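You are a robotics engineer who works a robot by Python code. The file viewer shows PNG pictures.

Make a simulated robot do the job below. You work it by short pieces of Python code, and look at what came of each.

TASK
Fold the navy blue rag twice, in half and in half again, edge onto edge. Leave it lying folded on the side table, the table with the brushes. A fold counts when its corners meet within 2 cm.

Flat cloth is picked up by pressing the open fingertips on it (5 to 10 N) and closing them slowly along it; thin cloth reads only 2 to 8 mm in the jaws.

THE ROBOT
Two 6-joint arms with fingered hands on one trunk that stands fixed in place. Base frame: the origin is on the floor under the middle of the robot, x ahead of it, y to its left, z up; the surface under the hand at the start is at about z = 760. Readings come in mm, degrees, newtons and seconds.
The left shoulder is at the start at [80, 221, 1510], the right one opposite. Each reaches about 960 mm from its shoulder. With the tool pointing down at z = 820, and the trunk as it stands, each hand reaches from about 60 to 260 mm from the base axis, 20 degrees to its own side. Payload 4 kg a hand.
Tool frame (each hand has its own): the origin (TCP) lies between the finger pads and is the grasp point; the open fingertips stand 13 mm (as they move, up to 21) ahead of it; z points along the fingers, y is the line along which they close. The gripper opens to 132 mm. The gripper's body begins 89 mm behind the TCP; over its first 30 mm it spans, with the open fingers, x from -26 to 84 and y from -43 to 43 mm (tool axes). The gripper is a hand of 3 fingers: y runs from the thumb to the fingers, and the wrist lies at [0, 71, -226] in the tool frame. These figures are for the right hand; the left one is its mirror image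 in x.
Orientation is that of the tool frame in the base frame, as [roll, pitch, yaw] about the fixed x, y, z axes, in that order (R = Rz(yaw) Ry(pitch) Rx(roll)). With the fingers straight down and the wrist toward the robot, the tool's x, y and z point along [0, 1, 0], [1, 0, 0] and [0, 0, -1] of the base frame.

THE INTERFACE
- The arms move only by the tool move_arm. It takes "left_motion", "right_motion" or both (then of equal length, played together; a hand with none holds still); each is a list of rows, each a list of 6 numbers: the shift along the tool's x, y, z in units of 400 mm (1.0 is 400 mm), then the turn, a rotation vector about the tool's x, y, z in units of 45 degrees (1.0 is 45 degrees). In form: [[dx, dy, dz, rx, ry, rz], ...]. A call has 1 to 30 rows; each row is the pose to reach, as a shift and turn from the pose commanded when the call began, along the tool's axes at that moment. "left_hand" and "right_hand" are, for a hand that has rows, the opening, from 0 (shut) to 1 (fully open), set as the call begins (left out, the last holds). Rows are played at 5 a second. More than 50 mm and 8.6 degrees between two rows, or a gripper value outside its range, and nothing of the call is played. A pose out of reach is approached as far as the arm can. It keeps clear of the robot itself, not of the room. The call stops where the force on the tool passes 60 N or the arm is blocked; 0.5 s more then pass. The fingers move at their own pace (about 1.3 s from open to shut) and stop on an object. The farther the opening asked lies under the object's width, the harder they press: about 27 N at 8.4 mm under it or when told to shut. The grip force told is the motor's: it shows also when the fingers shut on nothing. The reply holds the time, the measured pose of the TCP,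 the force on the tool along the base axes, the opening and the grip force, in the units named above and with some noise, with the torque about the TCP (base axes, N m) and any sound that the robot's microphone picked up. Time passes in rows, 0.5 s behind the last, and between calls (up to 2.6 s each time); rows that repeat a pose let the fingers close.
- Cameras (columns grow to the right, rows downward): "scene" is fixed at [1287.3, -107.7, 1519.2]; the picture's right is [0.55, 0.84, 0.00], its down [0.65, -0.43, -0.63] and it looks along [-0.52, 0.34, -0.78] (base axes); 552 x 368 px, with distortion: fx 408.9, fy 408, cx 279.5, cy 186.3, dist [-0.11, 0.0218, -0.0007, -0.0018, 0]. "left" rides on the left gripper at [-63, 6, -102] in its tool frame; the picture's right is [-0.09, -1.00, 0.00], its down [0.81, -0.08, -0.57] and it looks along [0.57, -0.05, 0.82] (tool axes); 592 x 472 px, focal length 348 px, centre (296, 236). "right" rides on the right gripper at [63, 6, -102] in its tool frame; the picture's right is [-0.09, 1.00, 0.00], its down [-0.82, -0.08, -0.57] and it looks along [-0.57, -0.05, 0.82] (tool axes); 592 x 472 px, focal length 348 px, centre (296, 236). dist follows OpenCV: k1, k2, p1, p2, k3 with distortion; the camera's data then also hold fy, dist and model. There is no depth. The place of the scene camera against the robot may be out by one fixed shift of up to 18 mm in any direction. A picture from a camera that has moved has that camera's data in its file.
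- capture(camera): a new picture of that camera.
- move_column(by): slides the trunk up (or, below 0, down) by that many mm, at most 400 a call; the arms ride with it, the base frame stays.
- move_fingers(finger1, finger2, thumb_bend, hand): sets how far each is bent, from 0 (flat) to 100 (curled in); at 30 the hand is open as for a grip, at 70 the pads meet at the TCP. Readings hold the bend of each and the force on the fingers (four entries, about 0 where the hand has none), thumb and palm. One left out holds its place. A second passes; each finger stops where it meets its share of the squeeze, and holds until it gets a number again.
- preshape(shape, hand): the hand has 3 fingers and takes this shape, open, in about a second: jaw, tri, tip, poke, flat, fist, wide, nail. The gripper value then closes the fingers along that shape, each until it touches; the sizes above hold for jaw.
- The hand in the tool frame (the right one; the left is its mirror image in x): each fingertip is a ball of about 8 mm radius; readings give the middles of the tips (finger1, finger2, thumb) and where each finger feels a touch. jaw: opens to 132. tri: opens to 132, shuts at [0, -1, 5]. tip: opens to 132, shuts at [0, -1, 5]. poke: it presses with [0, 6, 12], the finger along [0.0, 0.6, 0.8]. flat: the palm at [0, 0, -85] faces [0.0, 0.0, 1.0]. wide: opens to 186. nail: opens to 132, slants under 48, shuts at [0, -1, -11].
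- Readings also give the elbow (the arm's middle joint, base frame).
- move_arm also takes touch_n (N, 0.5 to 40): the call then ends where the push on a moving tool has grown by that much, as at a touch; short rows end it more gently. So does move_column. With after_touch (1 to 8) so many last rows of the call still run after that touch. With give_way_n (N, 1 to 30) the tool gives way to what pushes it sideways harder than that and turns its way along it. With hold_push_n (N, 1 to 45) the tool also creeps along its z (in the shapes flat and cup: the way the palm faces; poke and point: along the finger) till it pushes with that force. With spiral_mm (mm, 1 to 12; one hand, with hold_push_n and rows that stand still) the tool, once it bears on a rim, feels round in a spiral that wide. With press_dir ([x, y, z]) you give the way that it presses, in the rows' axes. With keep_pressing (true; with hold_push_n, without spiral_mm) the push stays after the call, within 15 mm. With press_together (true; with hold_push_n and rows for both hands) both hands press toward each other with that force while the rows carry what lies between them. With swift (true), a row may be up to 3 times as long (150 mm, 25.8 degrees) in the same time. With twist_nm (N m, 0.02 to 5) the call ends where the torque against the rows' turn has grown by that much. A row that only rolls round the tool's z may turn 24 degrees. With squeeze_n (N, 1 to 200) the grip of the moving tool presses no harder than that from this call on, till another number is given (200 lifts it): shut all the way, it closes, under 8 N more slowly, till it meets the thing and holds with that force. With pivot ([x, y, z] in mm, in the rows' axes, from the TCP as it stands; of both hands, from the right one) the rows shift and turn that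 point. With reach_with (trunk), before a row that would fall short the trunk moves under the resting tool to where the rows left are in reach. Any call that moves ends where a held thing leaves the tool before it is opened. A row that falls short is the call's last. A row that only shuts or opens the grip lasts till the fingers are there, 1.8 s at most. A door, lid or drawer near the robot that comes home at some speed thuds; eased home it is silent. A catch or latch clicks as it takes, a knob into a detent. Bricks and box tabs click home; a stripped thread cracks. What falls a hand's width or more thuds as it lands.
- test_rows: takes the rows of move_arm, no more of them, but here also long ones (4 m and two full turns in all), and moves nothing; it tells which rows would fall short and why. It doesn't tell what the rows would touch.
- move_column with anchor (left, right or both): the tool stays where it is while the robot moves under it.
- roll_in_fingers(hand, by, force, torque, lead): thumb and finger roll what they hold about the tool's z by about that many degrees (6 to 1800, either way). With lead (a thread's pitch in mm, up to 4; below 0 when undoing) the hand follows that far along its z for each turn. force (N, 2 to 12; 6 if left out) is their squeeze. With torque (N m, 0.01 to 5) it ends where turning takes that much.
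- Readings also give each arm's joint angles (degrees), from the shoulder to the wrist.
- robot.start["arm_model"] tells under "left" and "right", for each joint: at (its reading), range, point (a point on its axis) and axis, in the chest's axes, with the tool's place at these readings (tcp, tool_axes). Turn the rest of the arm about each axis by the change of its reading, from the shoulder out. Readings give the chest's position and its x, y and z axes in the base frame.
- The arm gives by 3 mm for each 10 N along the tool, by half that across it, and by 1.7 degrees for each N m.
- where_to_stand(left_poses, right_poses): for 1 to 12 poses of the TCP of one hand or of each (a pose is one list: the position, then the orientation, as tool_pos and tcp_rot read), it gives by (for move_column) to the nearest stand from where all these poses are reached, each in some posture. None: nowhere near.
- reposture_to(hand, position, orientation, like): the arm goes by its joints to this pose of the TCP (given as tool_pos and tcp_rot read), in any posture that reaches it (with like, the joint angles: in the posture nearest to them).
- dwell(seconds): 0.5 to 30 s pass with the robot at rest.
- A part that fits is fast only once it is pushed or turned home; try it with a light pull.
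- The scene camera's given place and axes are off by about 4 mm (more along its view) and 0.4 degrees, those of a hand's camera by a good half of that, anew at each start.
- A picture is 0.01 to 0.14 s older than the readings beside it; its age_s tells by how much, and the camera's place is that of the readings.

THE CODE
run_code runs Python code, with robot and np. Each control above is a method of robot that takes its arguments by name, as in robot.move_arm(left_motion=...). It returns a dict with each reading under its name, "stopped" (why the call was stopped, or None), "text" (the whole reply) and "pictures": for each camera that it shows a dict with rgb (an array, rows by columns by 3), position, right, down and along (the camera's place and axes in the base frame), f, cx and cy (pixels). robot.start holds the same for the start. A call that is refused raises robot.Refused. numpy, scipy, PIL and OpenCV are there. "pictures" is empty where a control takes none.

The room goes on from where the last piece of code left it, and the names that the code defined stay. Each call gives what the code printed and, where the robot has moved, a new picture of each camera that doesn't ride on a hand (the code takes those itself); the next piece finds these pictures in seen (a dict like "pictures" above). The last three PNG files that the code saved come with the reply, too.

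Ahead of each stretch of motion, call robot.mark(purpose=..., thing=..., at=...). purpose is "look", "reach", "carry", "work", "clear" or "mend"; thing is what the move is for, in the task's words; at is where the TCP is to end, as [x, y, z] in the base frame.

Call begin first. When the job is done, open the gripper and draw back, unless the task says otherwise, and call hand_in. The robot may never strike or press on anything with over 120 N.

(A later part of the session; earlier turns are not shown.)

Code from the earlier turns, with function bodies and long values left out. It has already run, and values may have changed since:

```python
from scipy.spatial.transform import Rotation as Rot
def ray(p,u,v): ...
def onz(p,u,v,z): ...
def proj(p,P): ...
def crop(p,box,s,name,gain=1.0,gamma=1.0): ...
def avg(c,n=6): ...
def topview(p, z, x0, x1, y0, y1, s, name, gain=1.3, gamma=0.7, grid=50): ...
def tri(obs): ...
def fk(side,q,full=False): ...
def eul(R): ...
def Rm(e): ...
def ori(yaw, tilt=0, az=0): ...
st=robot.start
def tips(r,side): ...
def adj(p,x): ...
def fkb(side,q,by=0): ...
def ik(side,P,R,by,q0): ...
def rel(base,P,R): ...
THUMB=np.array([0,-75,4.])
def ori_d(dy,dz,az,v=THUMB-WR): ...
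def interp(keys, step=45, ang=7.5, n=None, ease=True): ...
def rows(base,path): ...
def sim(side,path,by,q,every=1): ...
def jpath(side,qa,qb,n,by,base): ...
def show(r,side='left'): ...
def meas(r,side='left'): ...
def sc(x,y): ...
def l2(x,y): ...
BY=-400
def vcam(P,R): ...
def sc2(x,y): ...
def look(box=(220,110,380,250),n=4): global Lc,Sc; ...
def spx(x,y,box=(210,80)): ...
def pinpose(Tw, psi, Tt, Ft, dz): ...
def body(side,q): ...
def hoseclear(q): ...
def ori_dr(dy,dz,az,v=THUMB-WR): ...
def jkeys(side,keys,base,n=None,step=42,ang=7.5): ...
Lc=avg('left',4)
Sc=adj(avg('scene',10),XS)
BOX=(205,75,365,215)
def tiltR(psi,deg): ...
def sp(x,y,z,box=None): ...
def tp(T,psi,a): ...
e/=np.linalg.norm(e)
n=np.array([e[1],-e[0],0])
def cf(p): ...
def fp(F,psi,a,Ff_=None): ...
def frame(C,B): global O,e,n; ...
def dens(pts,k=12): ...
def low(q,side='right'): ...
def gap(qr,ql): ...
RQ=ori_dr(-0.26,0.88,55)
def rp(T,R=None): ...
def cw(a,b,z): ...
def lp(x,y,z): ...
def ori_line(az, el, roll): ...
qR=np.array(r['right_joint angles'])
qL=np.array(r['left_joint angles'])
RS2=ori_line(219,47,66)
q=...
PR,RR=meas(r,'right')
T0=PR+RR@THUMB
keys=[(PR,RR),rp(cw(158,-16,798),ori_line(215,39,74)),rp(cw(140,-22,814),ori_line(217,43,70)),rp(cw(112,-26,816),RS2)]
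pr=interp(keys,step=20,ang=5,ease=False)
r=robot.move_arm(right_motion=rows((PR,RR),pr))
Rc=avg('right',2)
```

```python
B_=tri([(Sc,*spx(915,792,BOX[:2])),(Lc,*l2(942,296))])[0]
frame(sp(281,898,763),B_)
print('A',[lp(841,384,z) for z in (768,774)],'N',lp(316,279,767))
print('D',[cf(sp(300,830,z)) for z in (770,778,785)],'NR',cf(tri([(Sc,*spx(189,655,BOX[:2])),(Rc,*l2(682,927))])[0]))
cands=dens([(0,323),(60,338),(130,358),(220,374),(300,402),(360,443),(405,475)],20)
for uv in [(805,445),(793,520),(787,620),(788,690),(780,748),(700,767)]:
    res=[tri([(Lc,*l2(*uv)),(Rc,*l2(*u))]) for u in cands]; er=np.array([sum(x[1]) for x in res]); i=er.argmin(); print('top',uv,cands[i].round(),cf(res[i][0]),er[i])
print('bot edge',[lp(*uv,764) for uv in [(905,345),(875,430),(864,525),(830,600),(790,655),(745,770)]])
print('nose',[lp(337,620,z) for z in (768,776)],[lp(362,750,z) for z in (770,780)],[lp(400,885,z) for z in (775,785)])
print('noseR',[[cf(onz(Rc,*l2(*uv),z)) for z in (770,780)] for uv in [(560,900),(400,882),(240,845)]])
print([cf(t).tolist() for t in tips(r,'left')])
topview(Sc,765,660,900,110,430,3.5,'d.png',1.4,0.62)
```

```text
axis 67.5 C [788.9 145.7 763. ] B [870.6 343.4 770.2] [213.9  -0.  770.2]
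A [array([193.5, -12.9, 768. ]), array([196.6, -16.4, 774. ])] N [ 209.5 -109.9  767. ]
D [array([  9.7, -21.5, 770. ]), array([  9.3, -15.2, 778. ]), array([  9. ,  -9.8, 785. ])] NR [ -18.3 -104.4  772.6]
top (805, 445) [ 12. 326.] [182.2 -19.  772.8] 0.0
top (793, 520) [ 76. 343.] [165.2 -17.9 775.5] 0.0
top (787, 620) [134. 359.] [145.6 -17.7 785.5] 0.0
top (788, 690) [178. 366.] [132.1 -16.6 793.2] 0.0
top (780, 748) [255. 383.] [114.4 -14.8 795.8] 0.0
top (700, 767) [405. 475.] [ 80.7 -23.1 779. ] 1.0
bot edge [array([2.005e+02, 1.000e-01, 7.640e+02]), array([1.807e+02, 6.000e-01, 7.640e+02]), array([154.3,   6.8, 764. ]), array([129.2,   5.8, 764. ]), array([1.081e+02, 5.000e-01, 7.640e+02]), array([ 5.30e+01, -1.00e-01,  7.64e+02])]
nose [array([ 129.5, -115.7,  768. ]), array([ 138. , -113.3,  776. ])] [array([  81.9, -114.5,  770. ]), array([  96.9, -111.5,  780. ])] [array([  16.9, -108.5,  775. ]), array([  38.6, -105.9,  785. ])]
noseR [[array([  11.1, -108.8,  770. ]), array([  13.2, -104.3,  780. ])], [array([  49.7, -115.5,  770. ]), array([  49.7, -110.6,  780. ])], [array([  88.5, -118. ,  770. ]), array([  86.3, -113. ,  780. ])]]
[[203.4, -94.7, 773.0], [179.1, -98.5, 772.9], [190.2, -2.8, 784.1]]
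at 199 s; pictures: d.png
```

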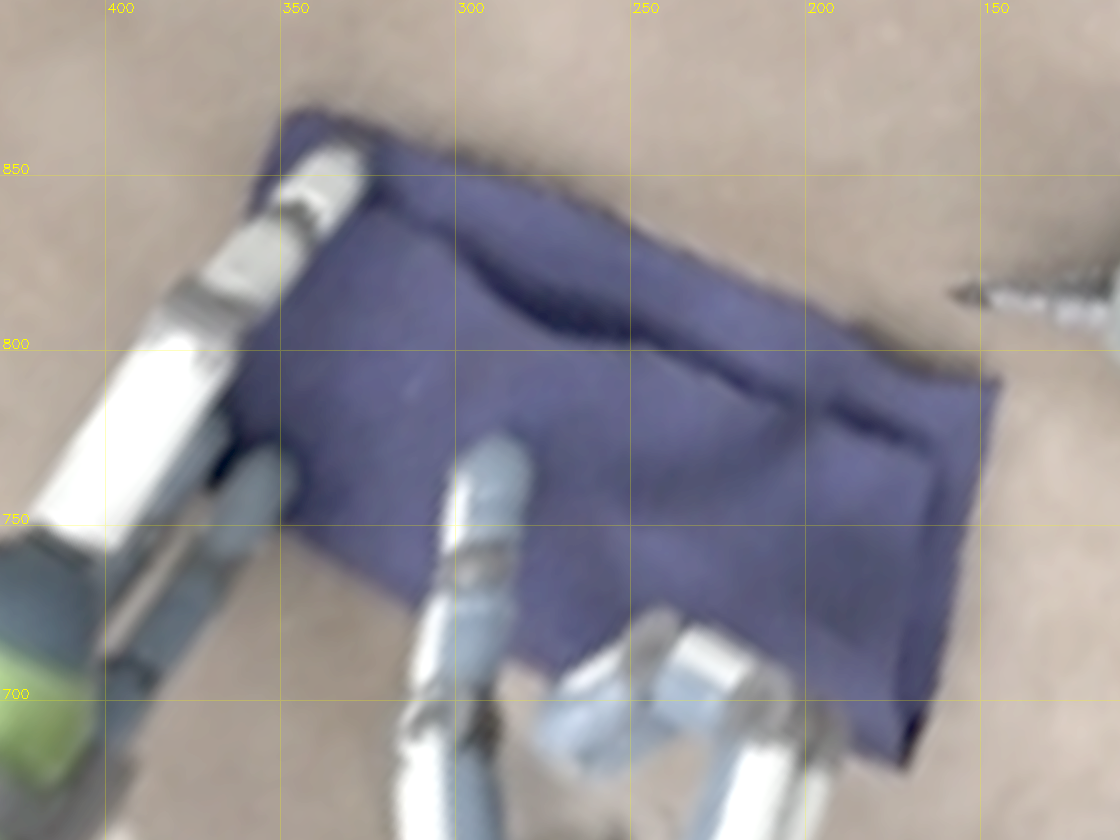

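```python
PL,RL=meas(r,'left'); PR,RR=meas(r,'right')
Ff=np.mean(r['left_fingertips'][:2],0); F0=PL+RL@Ff; Tt=np.array(r['left_fingertips'][2])
print(eul(RL))
def rot_about(P,R,pt,axis_tool,deg):
    R2=R@Rot.from_rotvec(np.array(axis_tool)*np.radians(deg)).as_matrix(); return (pt+R2@(R.T@(P-pt)),R2)
keys=[(PR,RR),rp(cw(119,-34,805),RS2),rp(cw(120,-30,796),RS2),rp(cw(120,-20,787),RS2),rp(cw(120,-12,779),RS2)]
pr=interp(keys,step=7,ang=5,ease=False)
pl=[rot_about(PL,RL,F0,[1,0,0],-8.2*min(1,(i+1)/2)) for i in range(len(pr))]
print(len(pr),cf(pl[-1][0]+pl[-1][1]@Tt))
q,er=ik('right',*pr[-1],BY,np.array(r['right_joint angles'])); ql,el=ik('left',*pl[-1],BY,np.array(r['left_joint angles'])); print(q.round(),er,ql.round(),el,gap(q,ql))
robot.mark(purpose='work',thing='navy blue rag',at=pr[-1][0].round().tolist())
r=robot.move_arm(left_motion=rows((PL,RL),pl),right_motion=rows((PR,RR),pr))
print(r['stopped'],[cf(t).tolist() for t in tips(r,'right')],[cf(t).tolist() for t in tips(r,'left')],r['left_contact_force'],r['right_contact_force'])
look(BOX); Rc=avg('right',2); crop(Rc,(0,0,592,472),2,'a.png',1.25,0.62)
```

```text
[-173.7    0.2 -112.6]
8 [190.2  -2.2 770.6]
[-31.  67.   0.  27.  16. -49.  98.] 5.291449550664965e-13 [ 13.  59.   0.  46.  22. -74. 144.] 5.109200355247047e-13 55
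None [[71.2, -14.0, 831.1], [62.2, -30.2, 815.9], [121.4, -12.7, 778.6]] [[201.6, -94.9, 772.9], [177.9, -99.8, 773.9], [188.8, -3.5, 771.8]] [0.4, 0.2, 3.2] [-0.3, -0.6, -0.2]
at 201 s; pictures: scene, b.png, c.png, a.png
```

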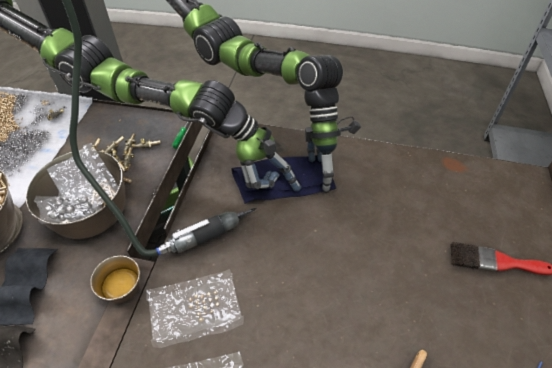

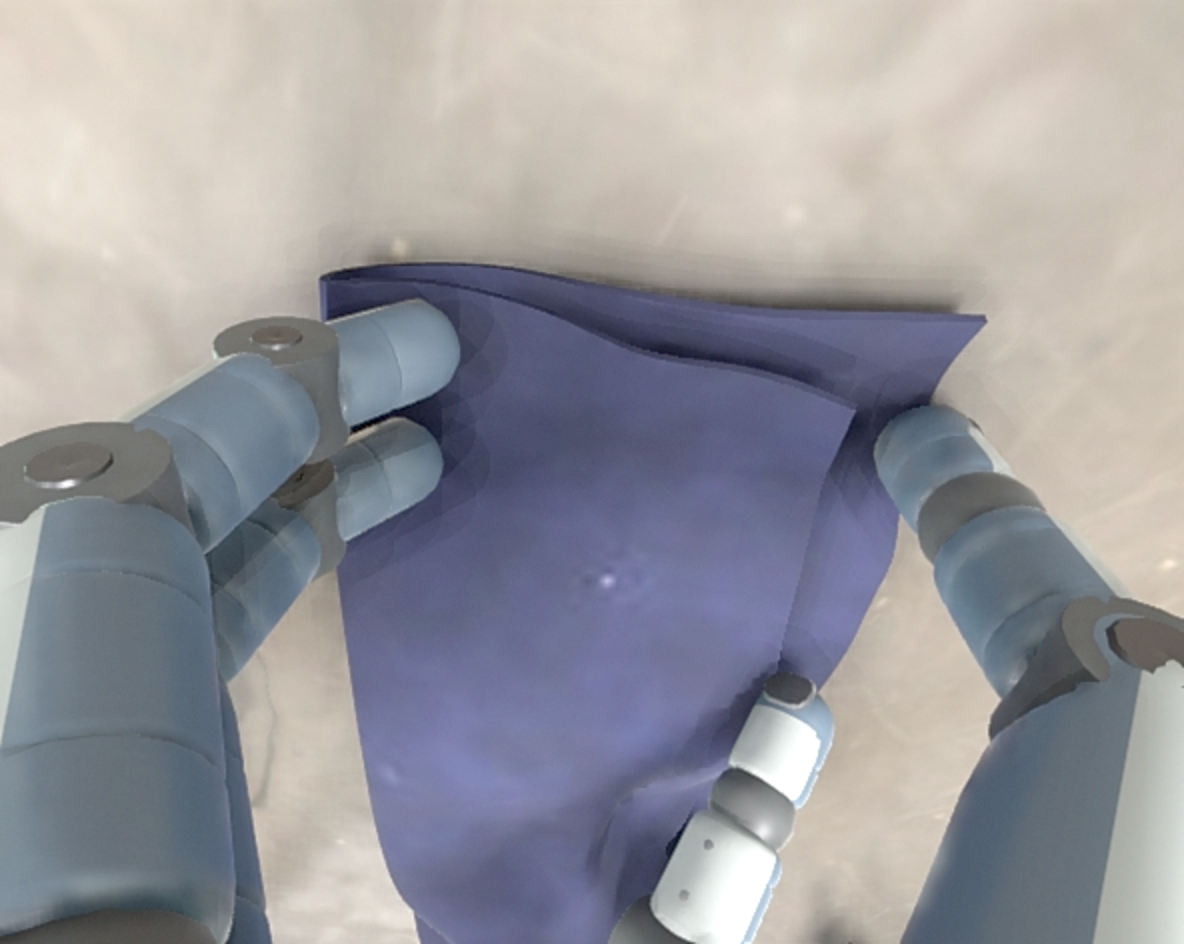

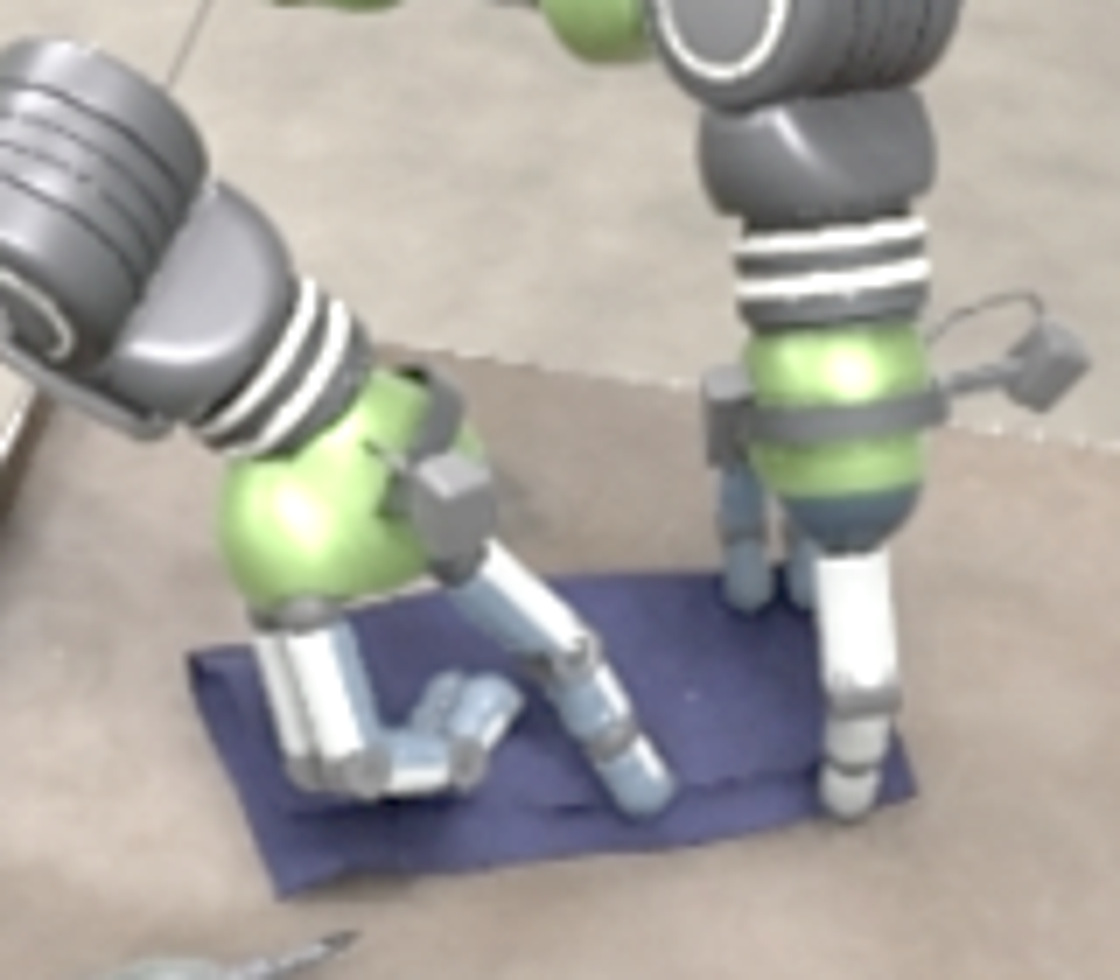

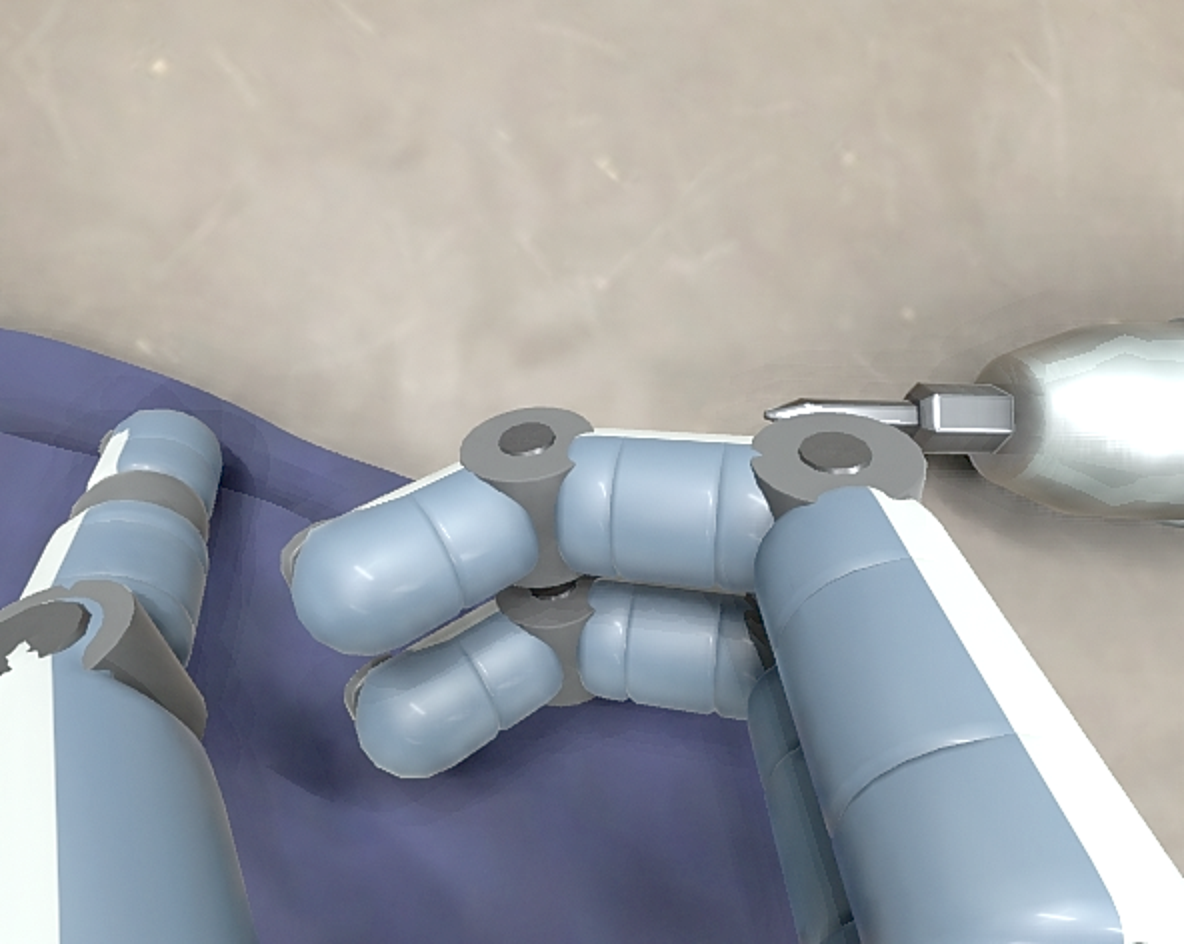

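```python
def pad(a,k): return a+[a[-1]]*(k-len(a))
def go(lk=None,rk=None,step=25,ang=6,ease=False,chk=True,**kw):
    # lk, rk: key poses after the present one; goes on if a call ends on 'held thing left'
    global r
    lk=list(lk) if lk else None; rk=list(rk) if rk else None
    for attempt in range(3):
        bl=meas(r,'left'); br=meas(r,'right')
        k=max([len(interp([b]+ks,step=step,ang=ang,ease=ease)) for b,ks in ((bl,lk),(br,rk)) if ks])
        pl=interp([bl]+lk,step=step,ang=ang,n=k,ease=ease) if lk else None
        pr=interp([br]+rk,step=step,ang=ang,n=k,ease=ease) if rk else None
        if chk and attempt==0:
            ql=np.array(r['left_joint angles']); qr=np.array(r['right_joint angles']); out=[]
            for i in range(k):
                e1=e2=0
                if pl: ql,e1=ik('left',*pl[i],BY,ql)
                if pr: qr,e2=ik('right',*pr[i],BY,qr)
                out.append((round(max(e1,e2),1),gap(qr,ql),hoseclear(qr)[0],low(qr)))
            out=np.array(out); print('rows',k,'err',out[:,0].max(),'gap',out[:,1].min(),'hose',out[:,2].min(),'low',out[:,3].min())
            if out[:,0].max()>3 or out[:,1].min()<8 or out[:,2].min()<25 or out[:,3].min()<812: print('NOT RUN',out); return False
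        a=dict(kw)
        if pl: a['left_motion']=rows(bl,pl)
        if pr: a['right_motion']=rows(br,pr)
        r=robot.move_arm(**a)
        if not (r['stopped'] and 'held thing left' in r['stopped']): break
        print(r['stopped'])
        def rest(path,side):
            P,R=meas(r,side); d=[np.linalg.norm(p-P)+3*np.degrees(Rot.from_matrix(q@R.T).magnitude()) for p,q in path]; i=int(np.argmin(d)); return path[min(i+1,len(path)-1):]
        if pl: lk=rest(pl,'left')
        if pr: rk=rest(pr,'right')
    st(); return True
def st(): print('t',r['t'],r['stopped'],'L',[cf(t).tolist() for t in tips(r,'left')],r['left_contact_force'],'R thumb',cf(tips(r,'right')[2]).tolist(),r['right_contact_force'])
PL,RL=meas(r,'left'); PR,RR=meas(r,'right')
robot.mark(purpose='clear',thing='navy blue rag',at=rp(cw(5,-60,840))[0].round().tolist())
ok=go(lk=[(PL+[0,0,14],RL),(PL+[0,0,30]-6*e,RL)],rk=[rp(cw(118,-10,800),RS2),rp(cw(85,-25,825),ori_line(224,52,64)),rp(cw(5,-60,840),RQ)],step=35,ang=7)
look(BOX)
```

```text
rows 5 err 0.0 gap 54.0 hose 38.0 low 880.0
stopped in row 4 (left hand): the held thing left the tool; the commanded pose is now the measured one
t 203.2 None L [[195.6, -95.7, 804.6], [172.1, -100.3, 804.8], [182.8, -4.0, 802.5]] [-0.9, 0.5, 0.3] R thumb [3.8, -61.1, 839.8] [-0.2, 0.1, 0.3]
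at 203 s; pictures: scene, b.png, c.png
```

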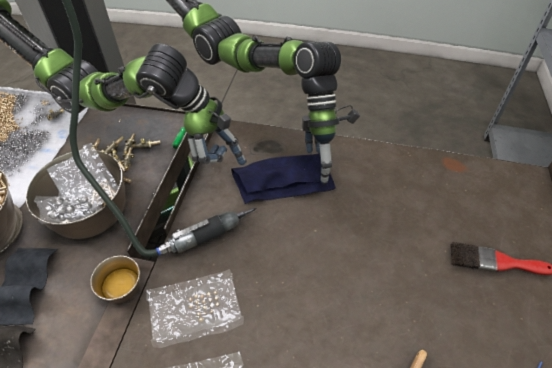

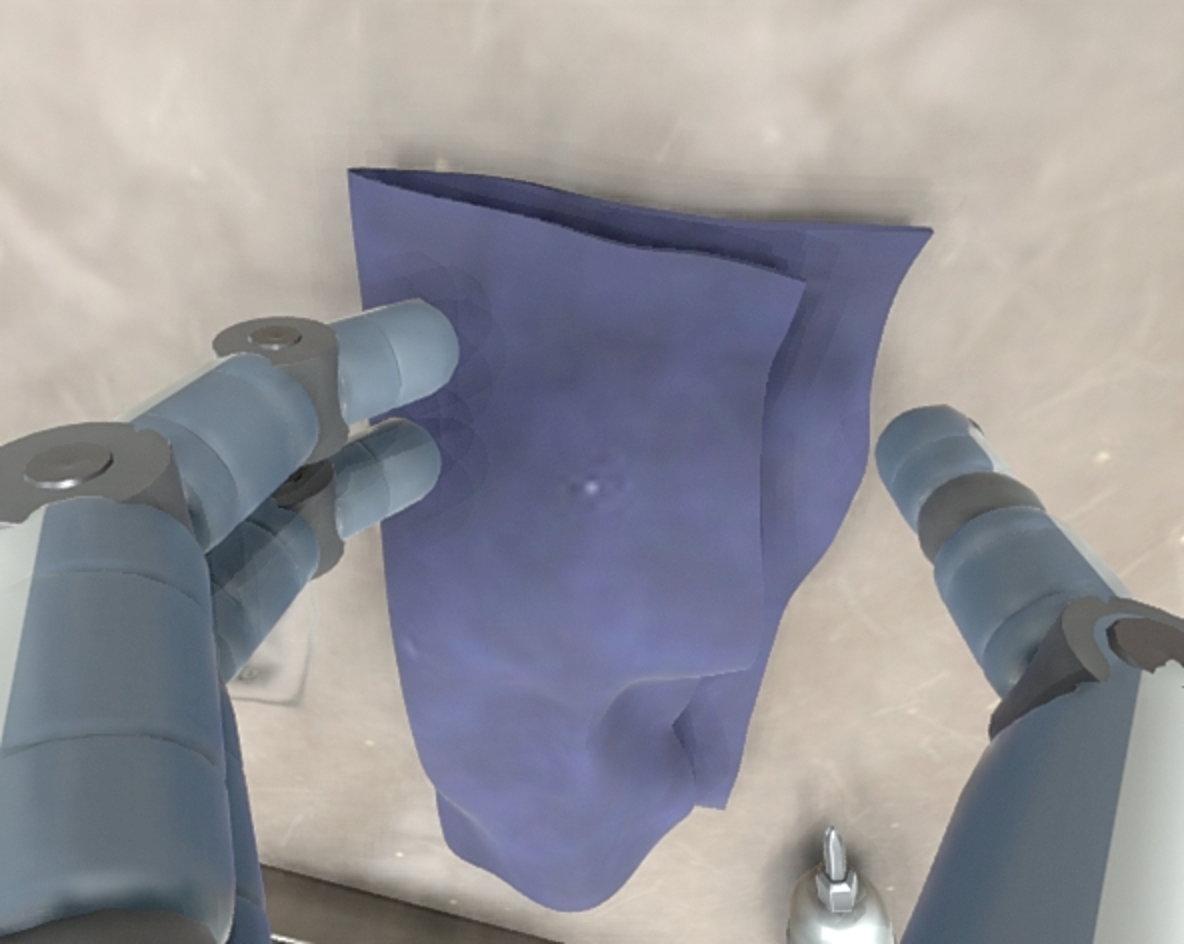

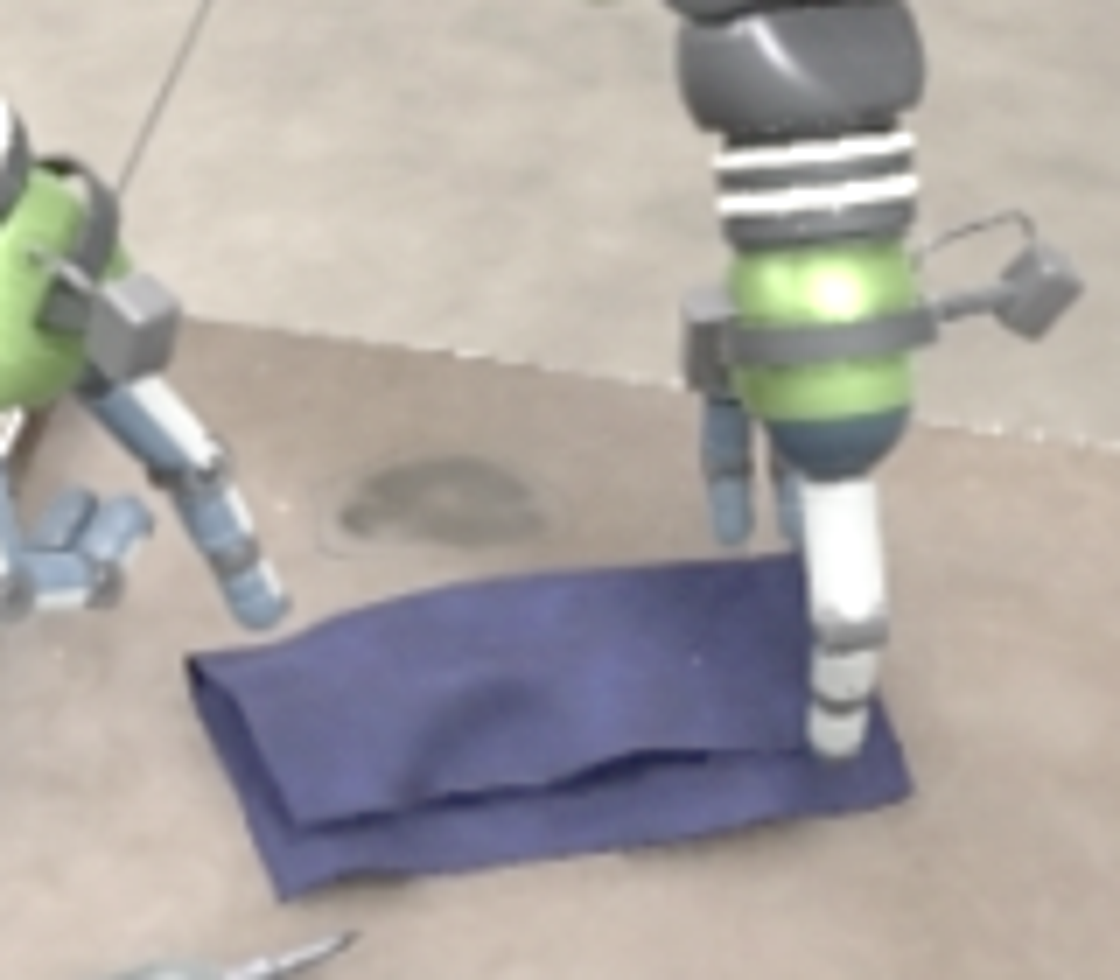

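```python
Rc=avg('right',2); crop(Rc,(0,0,592,472),2,'a.png',1.25,0.62)
B_=tri([(Sc,*spx(914,793,BOX[:2])),(Lc,*l2(933,229))])[0]
frame(sp(281,900,763),B_)
print('A',[lp(806,283,z) for z in (768,774,780)],'N',[lp(349,170,z) for z in (767,773)])
print('D',[cf(sp(298,825,z)) for z in (770,778,785)])
print('bot edge',[lp(*uv,764) for uv in [(890,310),(870,400),(865,475),(830,550),(787,605),(755,720)]])
for z in (770,780): print('nose',[lp(*uv,z) for uv in [(362,300),(380,530),(395,650),(420,760),(437,790)]])
for z in (775,790): print('top edge',[lp(*uv,z) for uv in [(770,370),(760,470),(763,580),(752,668)]])
topview(Sc,765,660,900,110,430,3.5,'d.png',1.4,0.62)
```

```text
axis 67.9 C [789.6 145.3 763. ] B [869.9 343.5 768.9] [213.8  -0.  768.9]
A [array([199.5, -22.3, 768. ]), array([201.5, -24.1, 774. ]), array([203.4, -26. , 780. ])] N [array([ 213.4, -116.2,  767. ]), array([ 214.7, -114.2,  773. ])]
D [array([  9.7, -24.5, 770. ]), array([  9.1, -18.2, 778. ]), array([  8.8, -12.6, 785. ])]
bot edge [array([193.9,  -1.3, 764. ]), array([171.7,   1.1, 764. ]), array([150.5,   6.4, 764. ]), array([125. ,   4.5, 764. ]), array([103. ,  -2.2, 764. ]), array([ 48.7,  -0. , 764. ])]
nose [array([ 188. , -115.5,  770. ]), array([ 124.4, -117.5,  770. ]), array([  77.3, -117.4,  770. ]), array([  20.9, -113.2,  770. ]), array([   2.8, -108.1,  770. ])]
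nose [array([ 192.1, -112.1,  780. ]), array([ 132.9, -114. ,  780. ]), array([  89.2, -113.8,  780. ]), array([  36.7, -109.9,  780. ]), array([  20. , -105.2,  780. ])]
top edge [array([182.3, -27.3, 775. ]), array([156.5, -23.8, 775. ]), array([122. , -15.4, 775. ]), array([ 87.3, -11. , 775. ])]
top edge [array([189.3, -31.6, 790. ]), array([166.4, -28.5, 790. ]), array([135.6, -21.1, 790. ]), array([104.7, -17.1, 790. ])]
at 203 s; pictures: a.png, d.png
```

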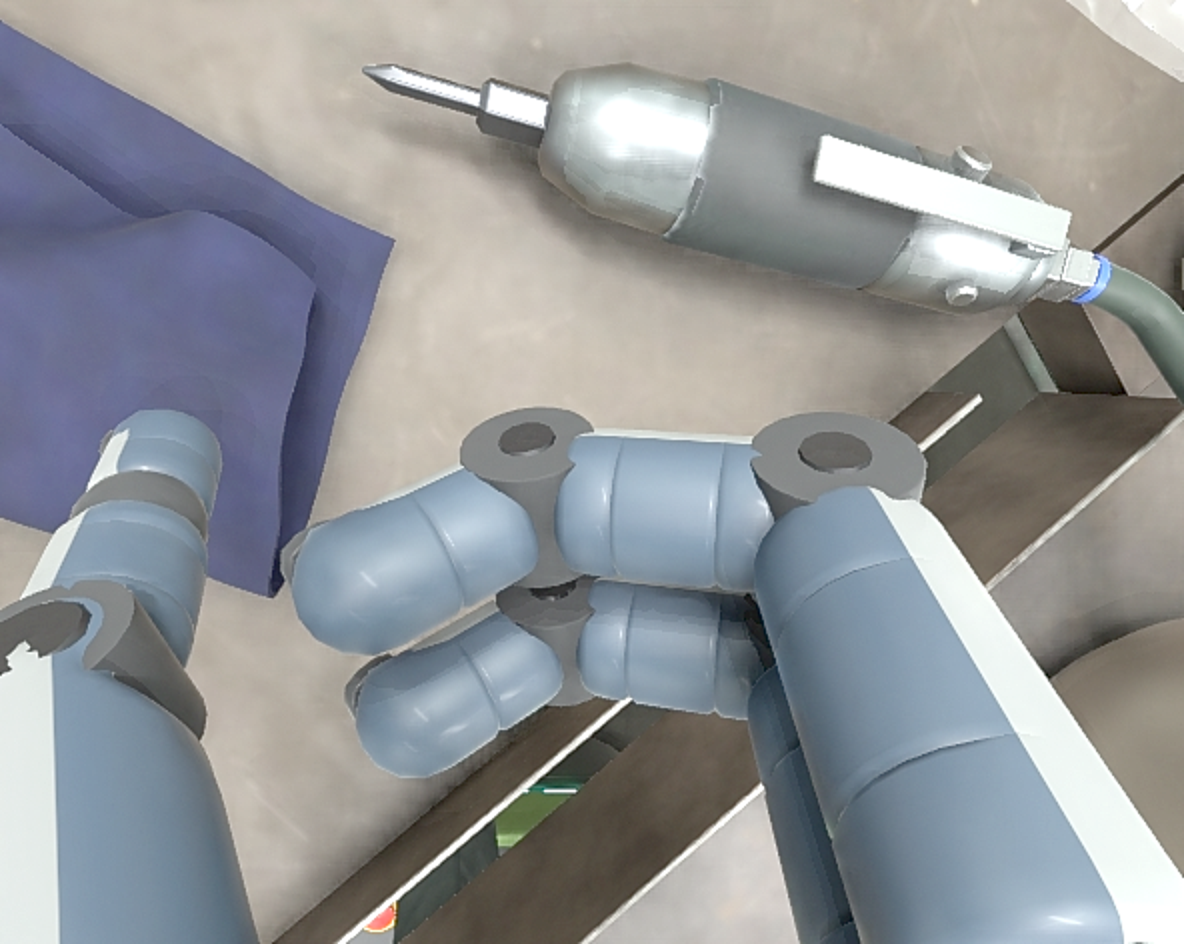

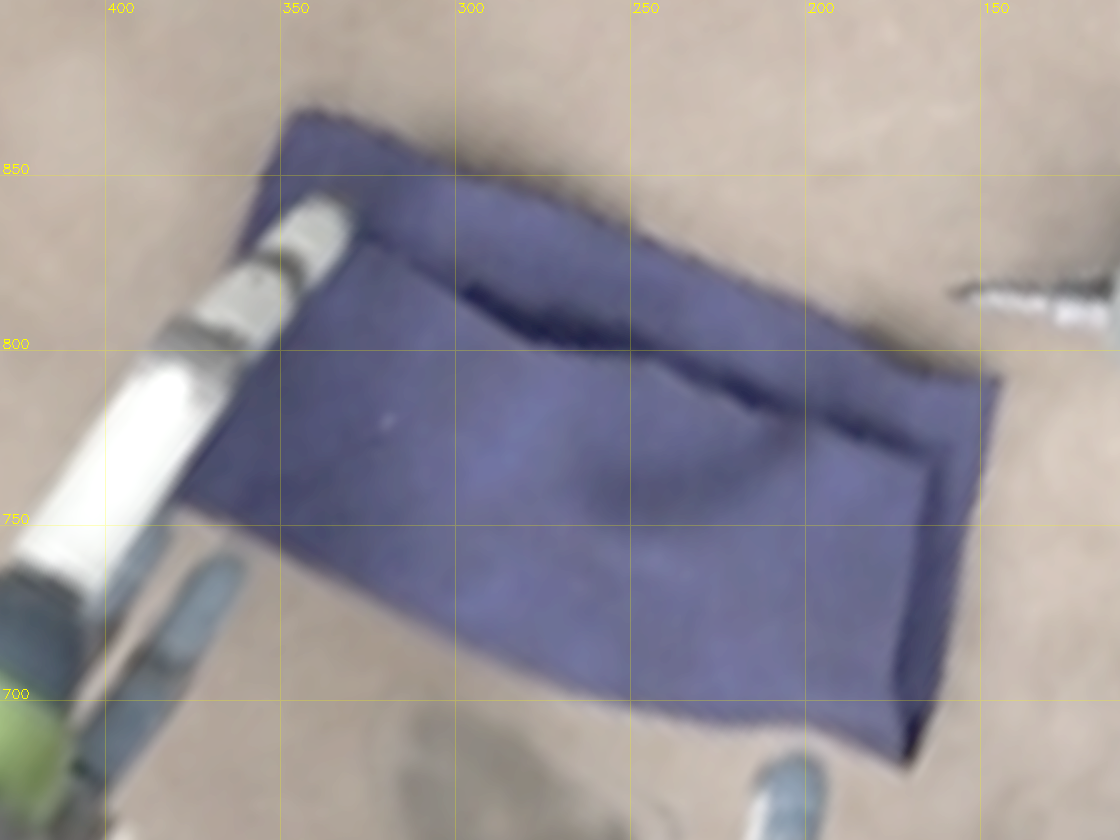

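```python
Tt=np.array([0,-65.3,4.0]); PSI=157.9
k1=tp(cw(150,2,802),PSI,6.2); k2=tp(cw(140,2.5,788),PSI,6.2); k3=tp(cw(140,2.5,775),PSI,6.2)
robot.mark(purpose='mend',thing='navy blue rag',at=k3[0].round().tolist())
go(lk=[k1,k2,k3],step=18,left_hand=0.86)
look(BOX)
print('bot edge',[lp(*uv,763) for uv in [(960,350)]])
```

```text
rows 4 err 0.0 gap 93.0 hose 39.0 low 870.0
t 204.5 None L [[151.2, -126.6, 789.0], [127.7, -125.2, 788.2], [139.2, 3.7, 777.2]] [-0.2, -1.0, -0.3] R thumb [4.2, -61.7, 839.8] [-0.4, 0.0, -0.5]
bot edge [array([153.3,   3.8, 763. ])]
at 204 s; pictures: scene, b.png, c.png
```

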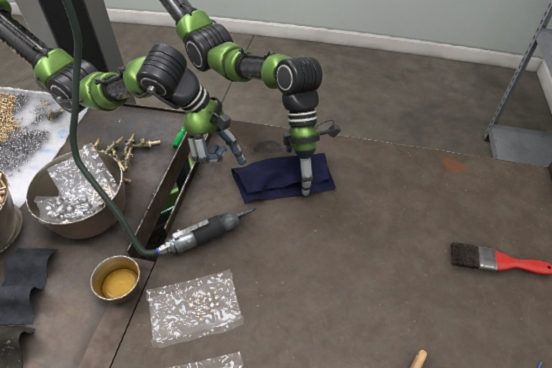

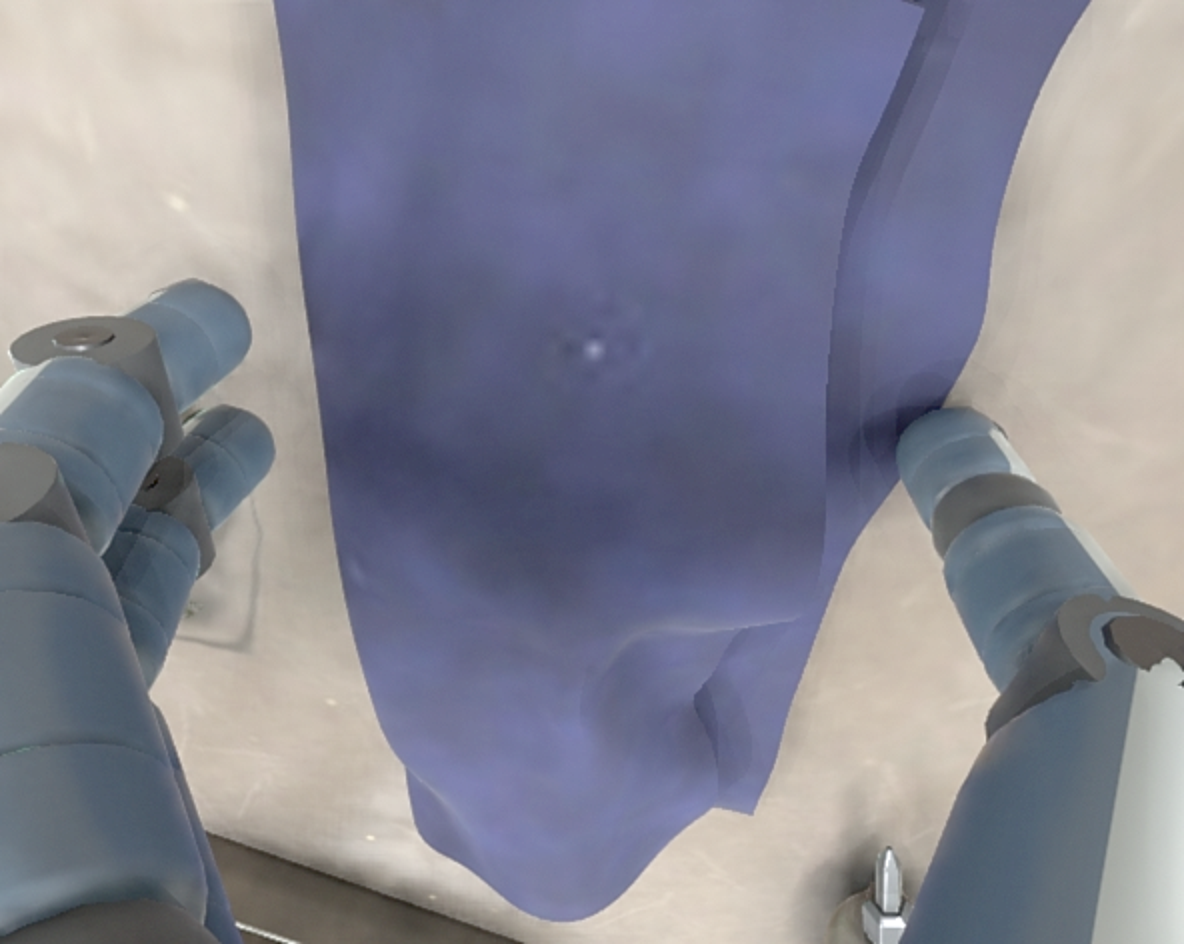

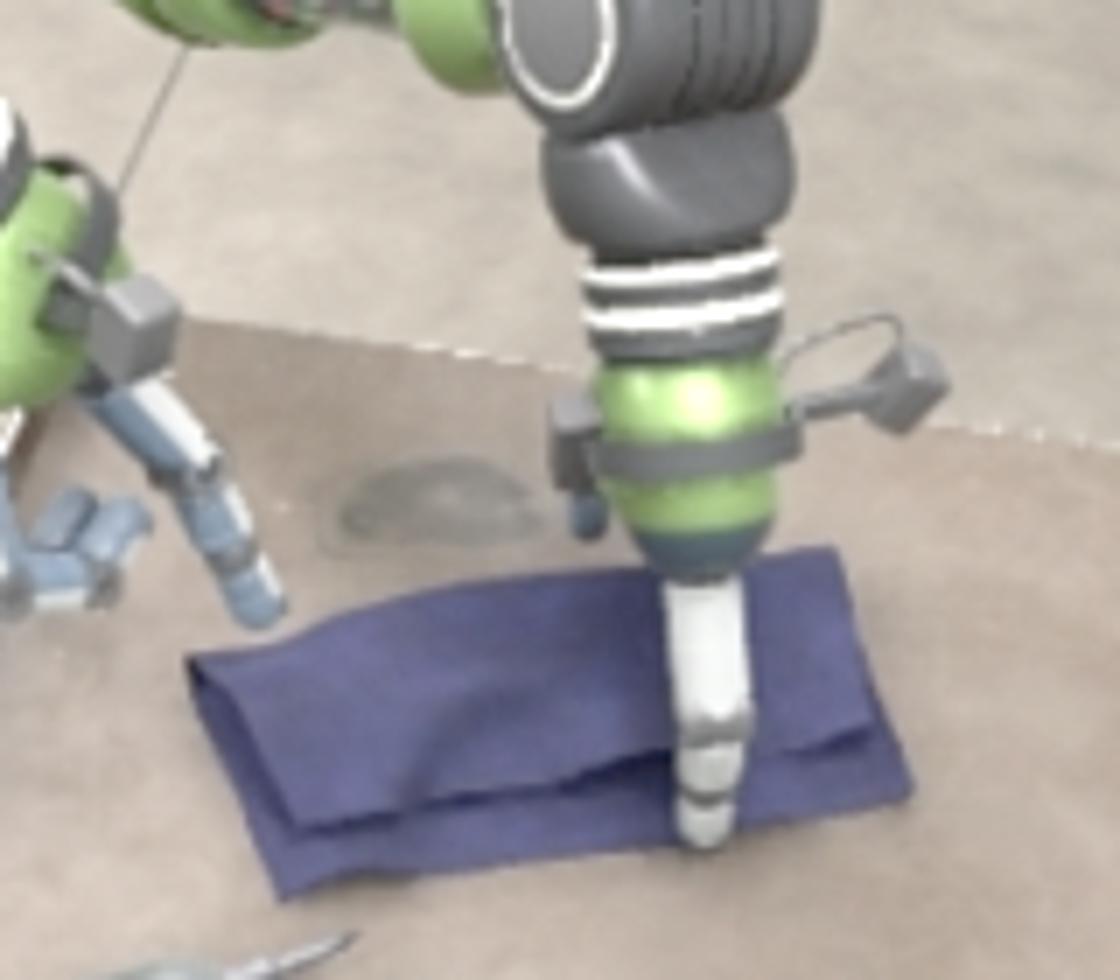

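```python
for z in (770,780): print('nose',[lp(*uv,z) for uv in [(290,130),(305,300),(318,400),(332,520),(360,660)]])
for z in (770,775,780,785,790): print(z,[cf(sp(*uv,z))[:2].tolist() for uv in [(300,636),(420,593),(520,575),(630,567),(790,552)]])
print('bot edge',[lp(*uv,763) for uv in [(990,280),(978,340),(945,403),(895,485),(850,555)]])
print('top edge',[lp(*uv,780) for uv in [(845,220),(830,370),(826,480),(820,580)]])
```

```text
nose [array([ 178.7, -116.2,  770. ]), array([ 149.6, -118. ,  770. ]), array([ 128.2, -118.5,  770. ]), array([  96.6, -119.5,  770. ]), array([  48.4, -117.9,  770. ])]
nose [array([ 180.6, -111.1,  780. ]), array([ 154. , -112.8,  780. ]), array([ 134.5, -113.2,  780. ]), array([ 105.5, -114.2,  780. ]), array([  61.3, -112.7,  780. ])]
770 [[22.6, -108.0], [67.4, -120.2], [103.9, -122.0], [143.3, -118.5], [201.6, -114.9]]
775 [[22.2, -103.4], [66.7, -115.6], [103.0, -117.5], [142.1, -113.9], [200.0, -110.4]]
780 [[21.8, -98.9], [66.0, -111.0], [102.1, -112.9], [141.0, -109.3], [198.5, -105.8]]
785 [[21.4, -94.4], [65.3, -106.4], [101.1, -108.3], [139.8, -104.8], [196.9, -101.2]]
790 [[21.1, -89.9], [64.7, -101.8], [100.2, -103.7], [138.6, -100.2], [195.3, -96.7]]
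bot edge [array([166.7,   3.8, 763. ]), array([155.7,   6.2, 763. ]), array([142.3,   5.2, 763. ]), array([122. ,   2.4, 763. ]), array([101.7,  -1. , 763. ])]
top edge [array([177.5, -27.8, 780. ]), array([153.6, -23.3, 780. ]), array([131.9, -17.8, 780. ]), array([107.8, -12.2, 780. ])]
at 204 s; pictures: none, as the robot has not moved
```

```python
Tt=np.array(r['left_fingertips'][2])
k1=tp(cw(150,3,779),PSI,3); k2=tp(cw(157,2,775),PSI,1.4); k3=tp(cw(157,2,771.5),PSI,1.4)
robot.mark(purpose='work',thing='navy blue rag',at=k3[0].round().tolist())
go(lk=[k1,k2,k3],step=9,ang=4)
r=robot.move_arm(left_motion=[[0,0,0.5/400,0,0,0]]*3,hold_push_n=6); st(); print(r['left_bend'])
r=robot.move_fingers(finger1=52,finger2=52,thumb_bend=r['left_bend'][2],hand='left'); st(); print(r['left_bend'])
look(BOX); Rc=avg('right',2); crop(Rc,(0,0,592,472),2,'a.png',1.25,0.62)
```

```text
rows 3 err 0.0 gap 101.0 hose 39.0 low 871.0
t 205.6 None L [[168.6, -129.2, 771.4], [145.1, -127.7, 771.0], [156.8, 1.6, 770.4]] [-0.4, 0.1, 2.1] R thumb [3.8, -61.8, 839.8] [0.0, 0.6, 0.3]
t 206.5 None L [[168.3, -129.3, 769.8], [144.8, -127.8, 769.4], [156.5, 1.5, 769.5]] [-0.7, -0.9, 4.3] R thumb [3.8, -61.9, 839.9] [0.3, 0.5, 0.0]
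[36.0, 36.0, 36.0]
t 207.9 None L [[169.4, -98.8, 769.3], [145.0, -101.3, 770.3], [156.9, 1.3, 769.5]] [0.0, 0.5, 4.7] R thumb [4.0, -61.7, 839.2] [0.5, -0.2, 0.2]
[54.0, 53.0, 36.0]
at 208 s; pictures: scene, b.png, c.png, a.png
```

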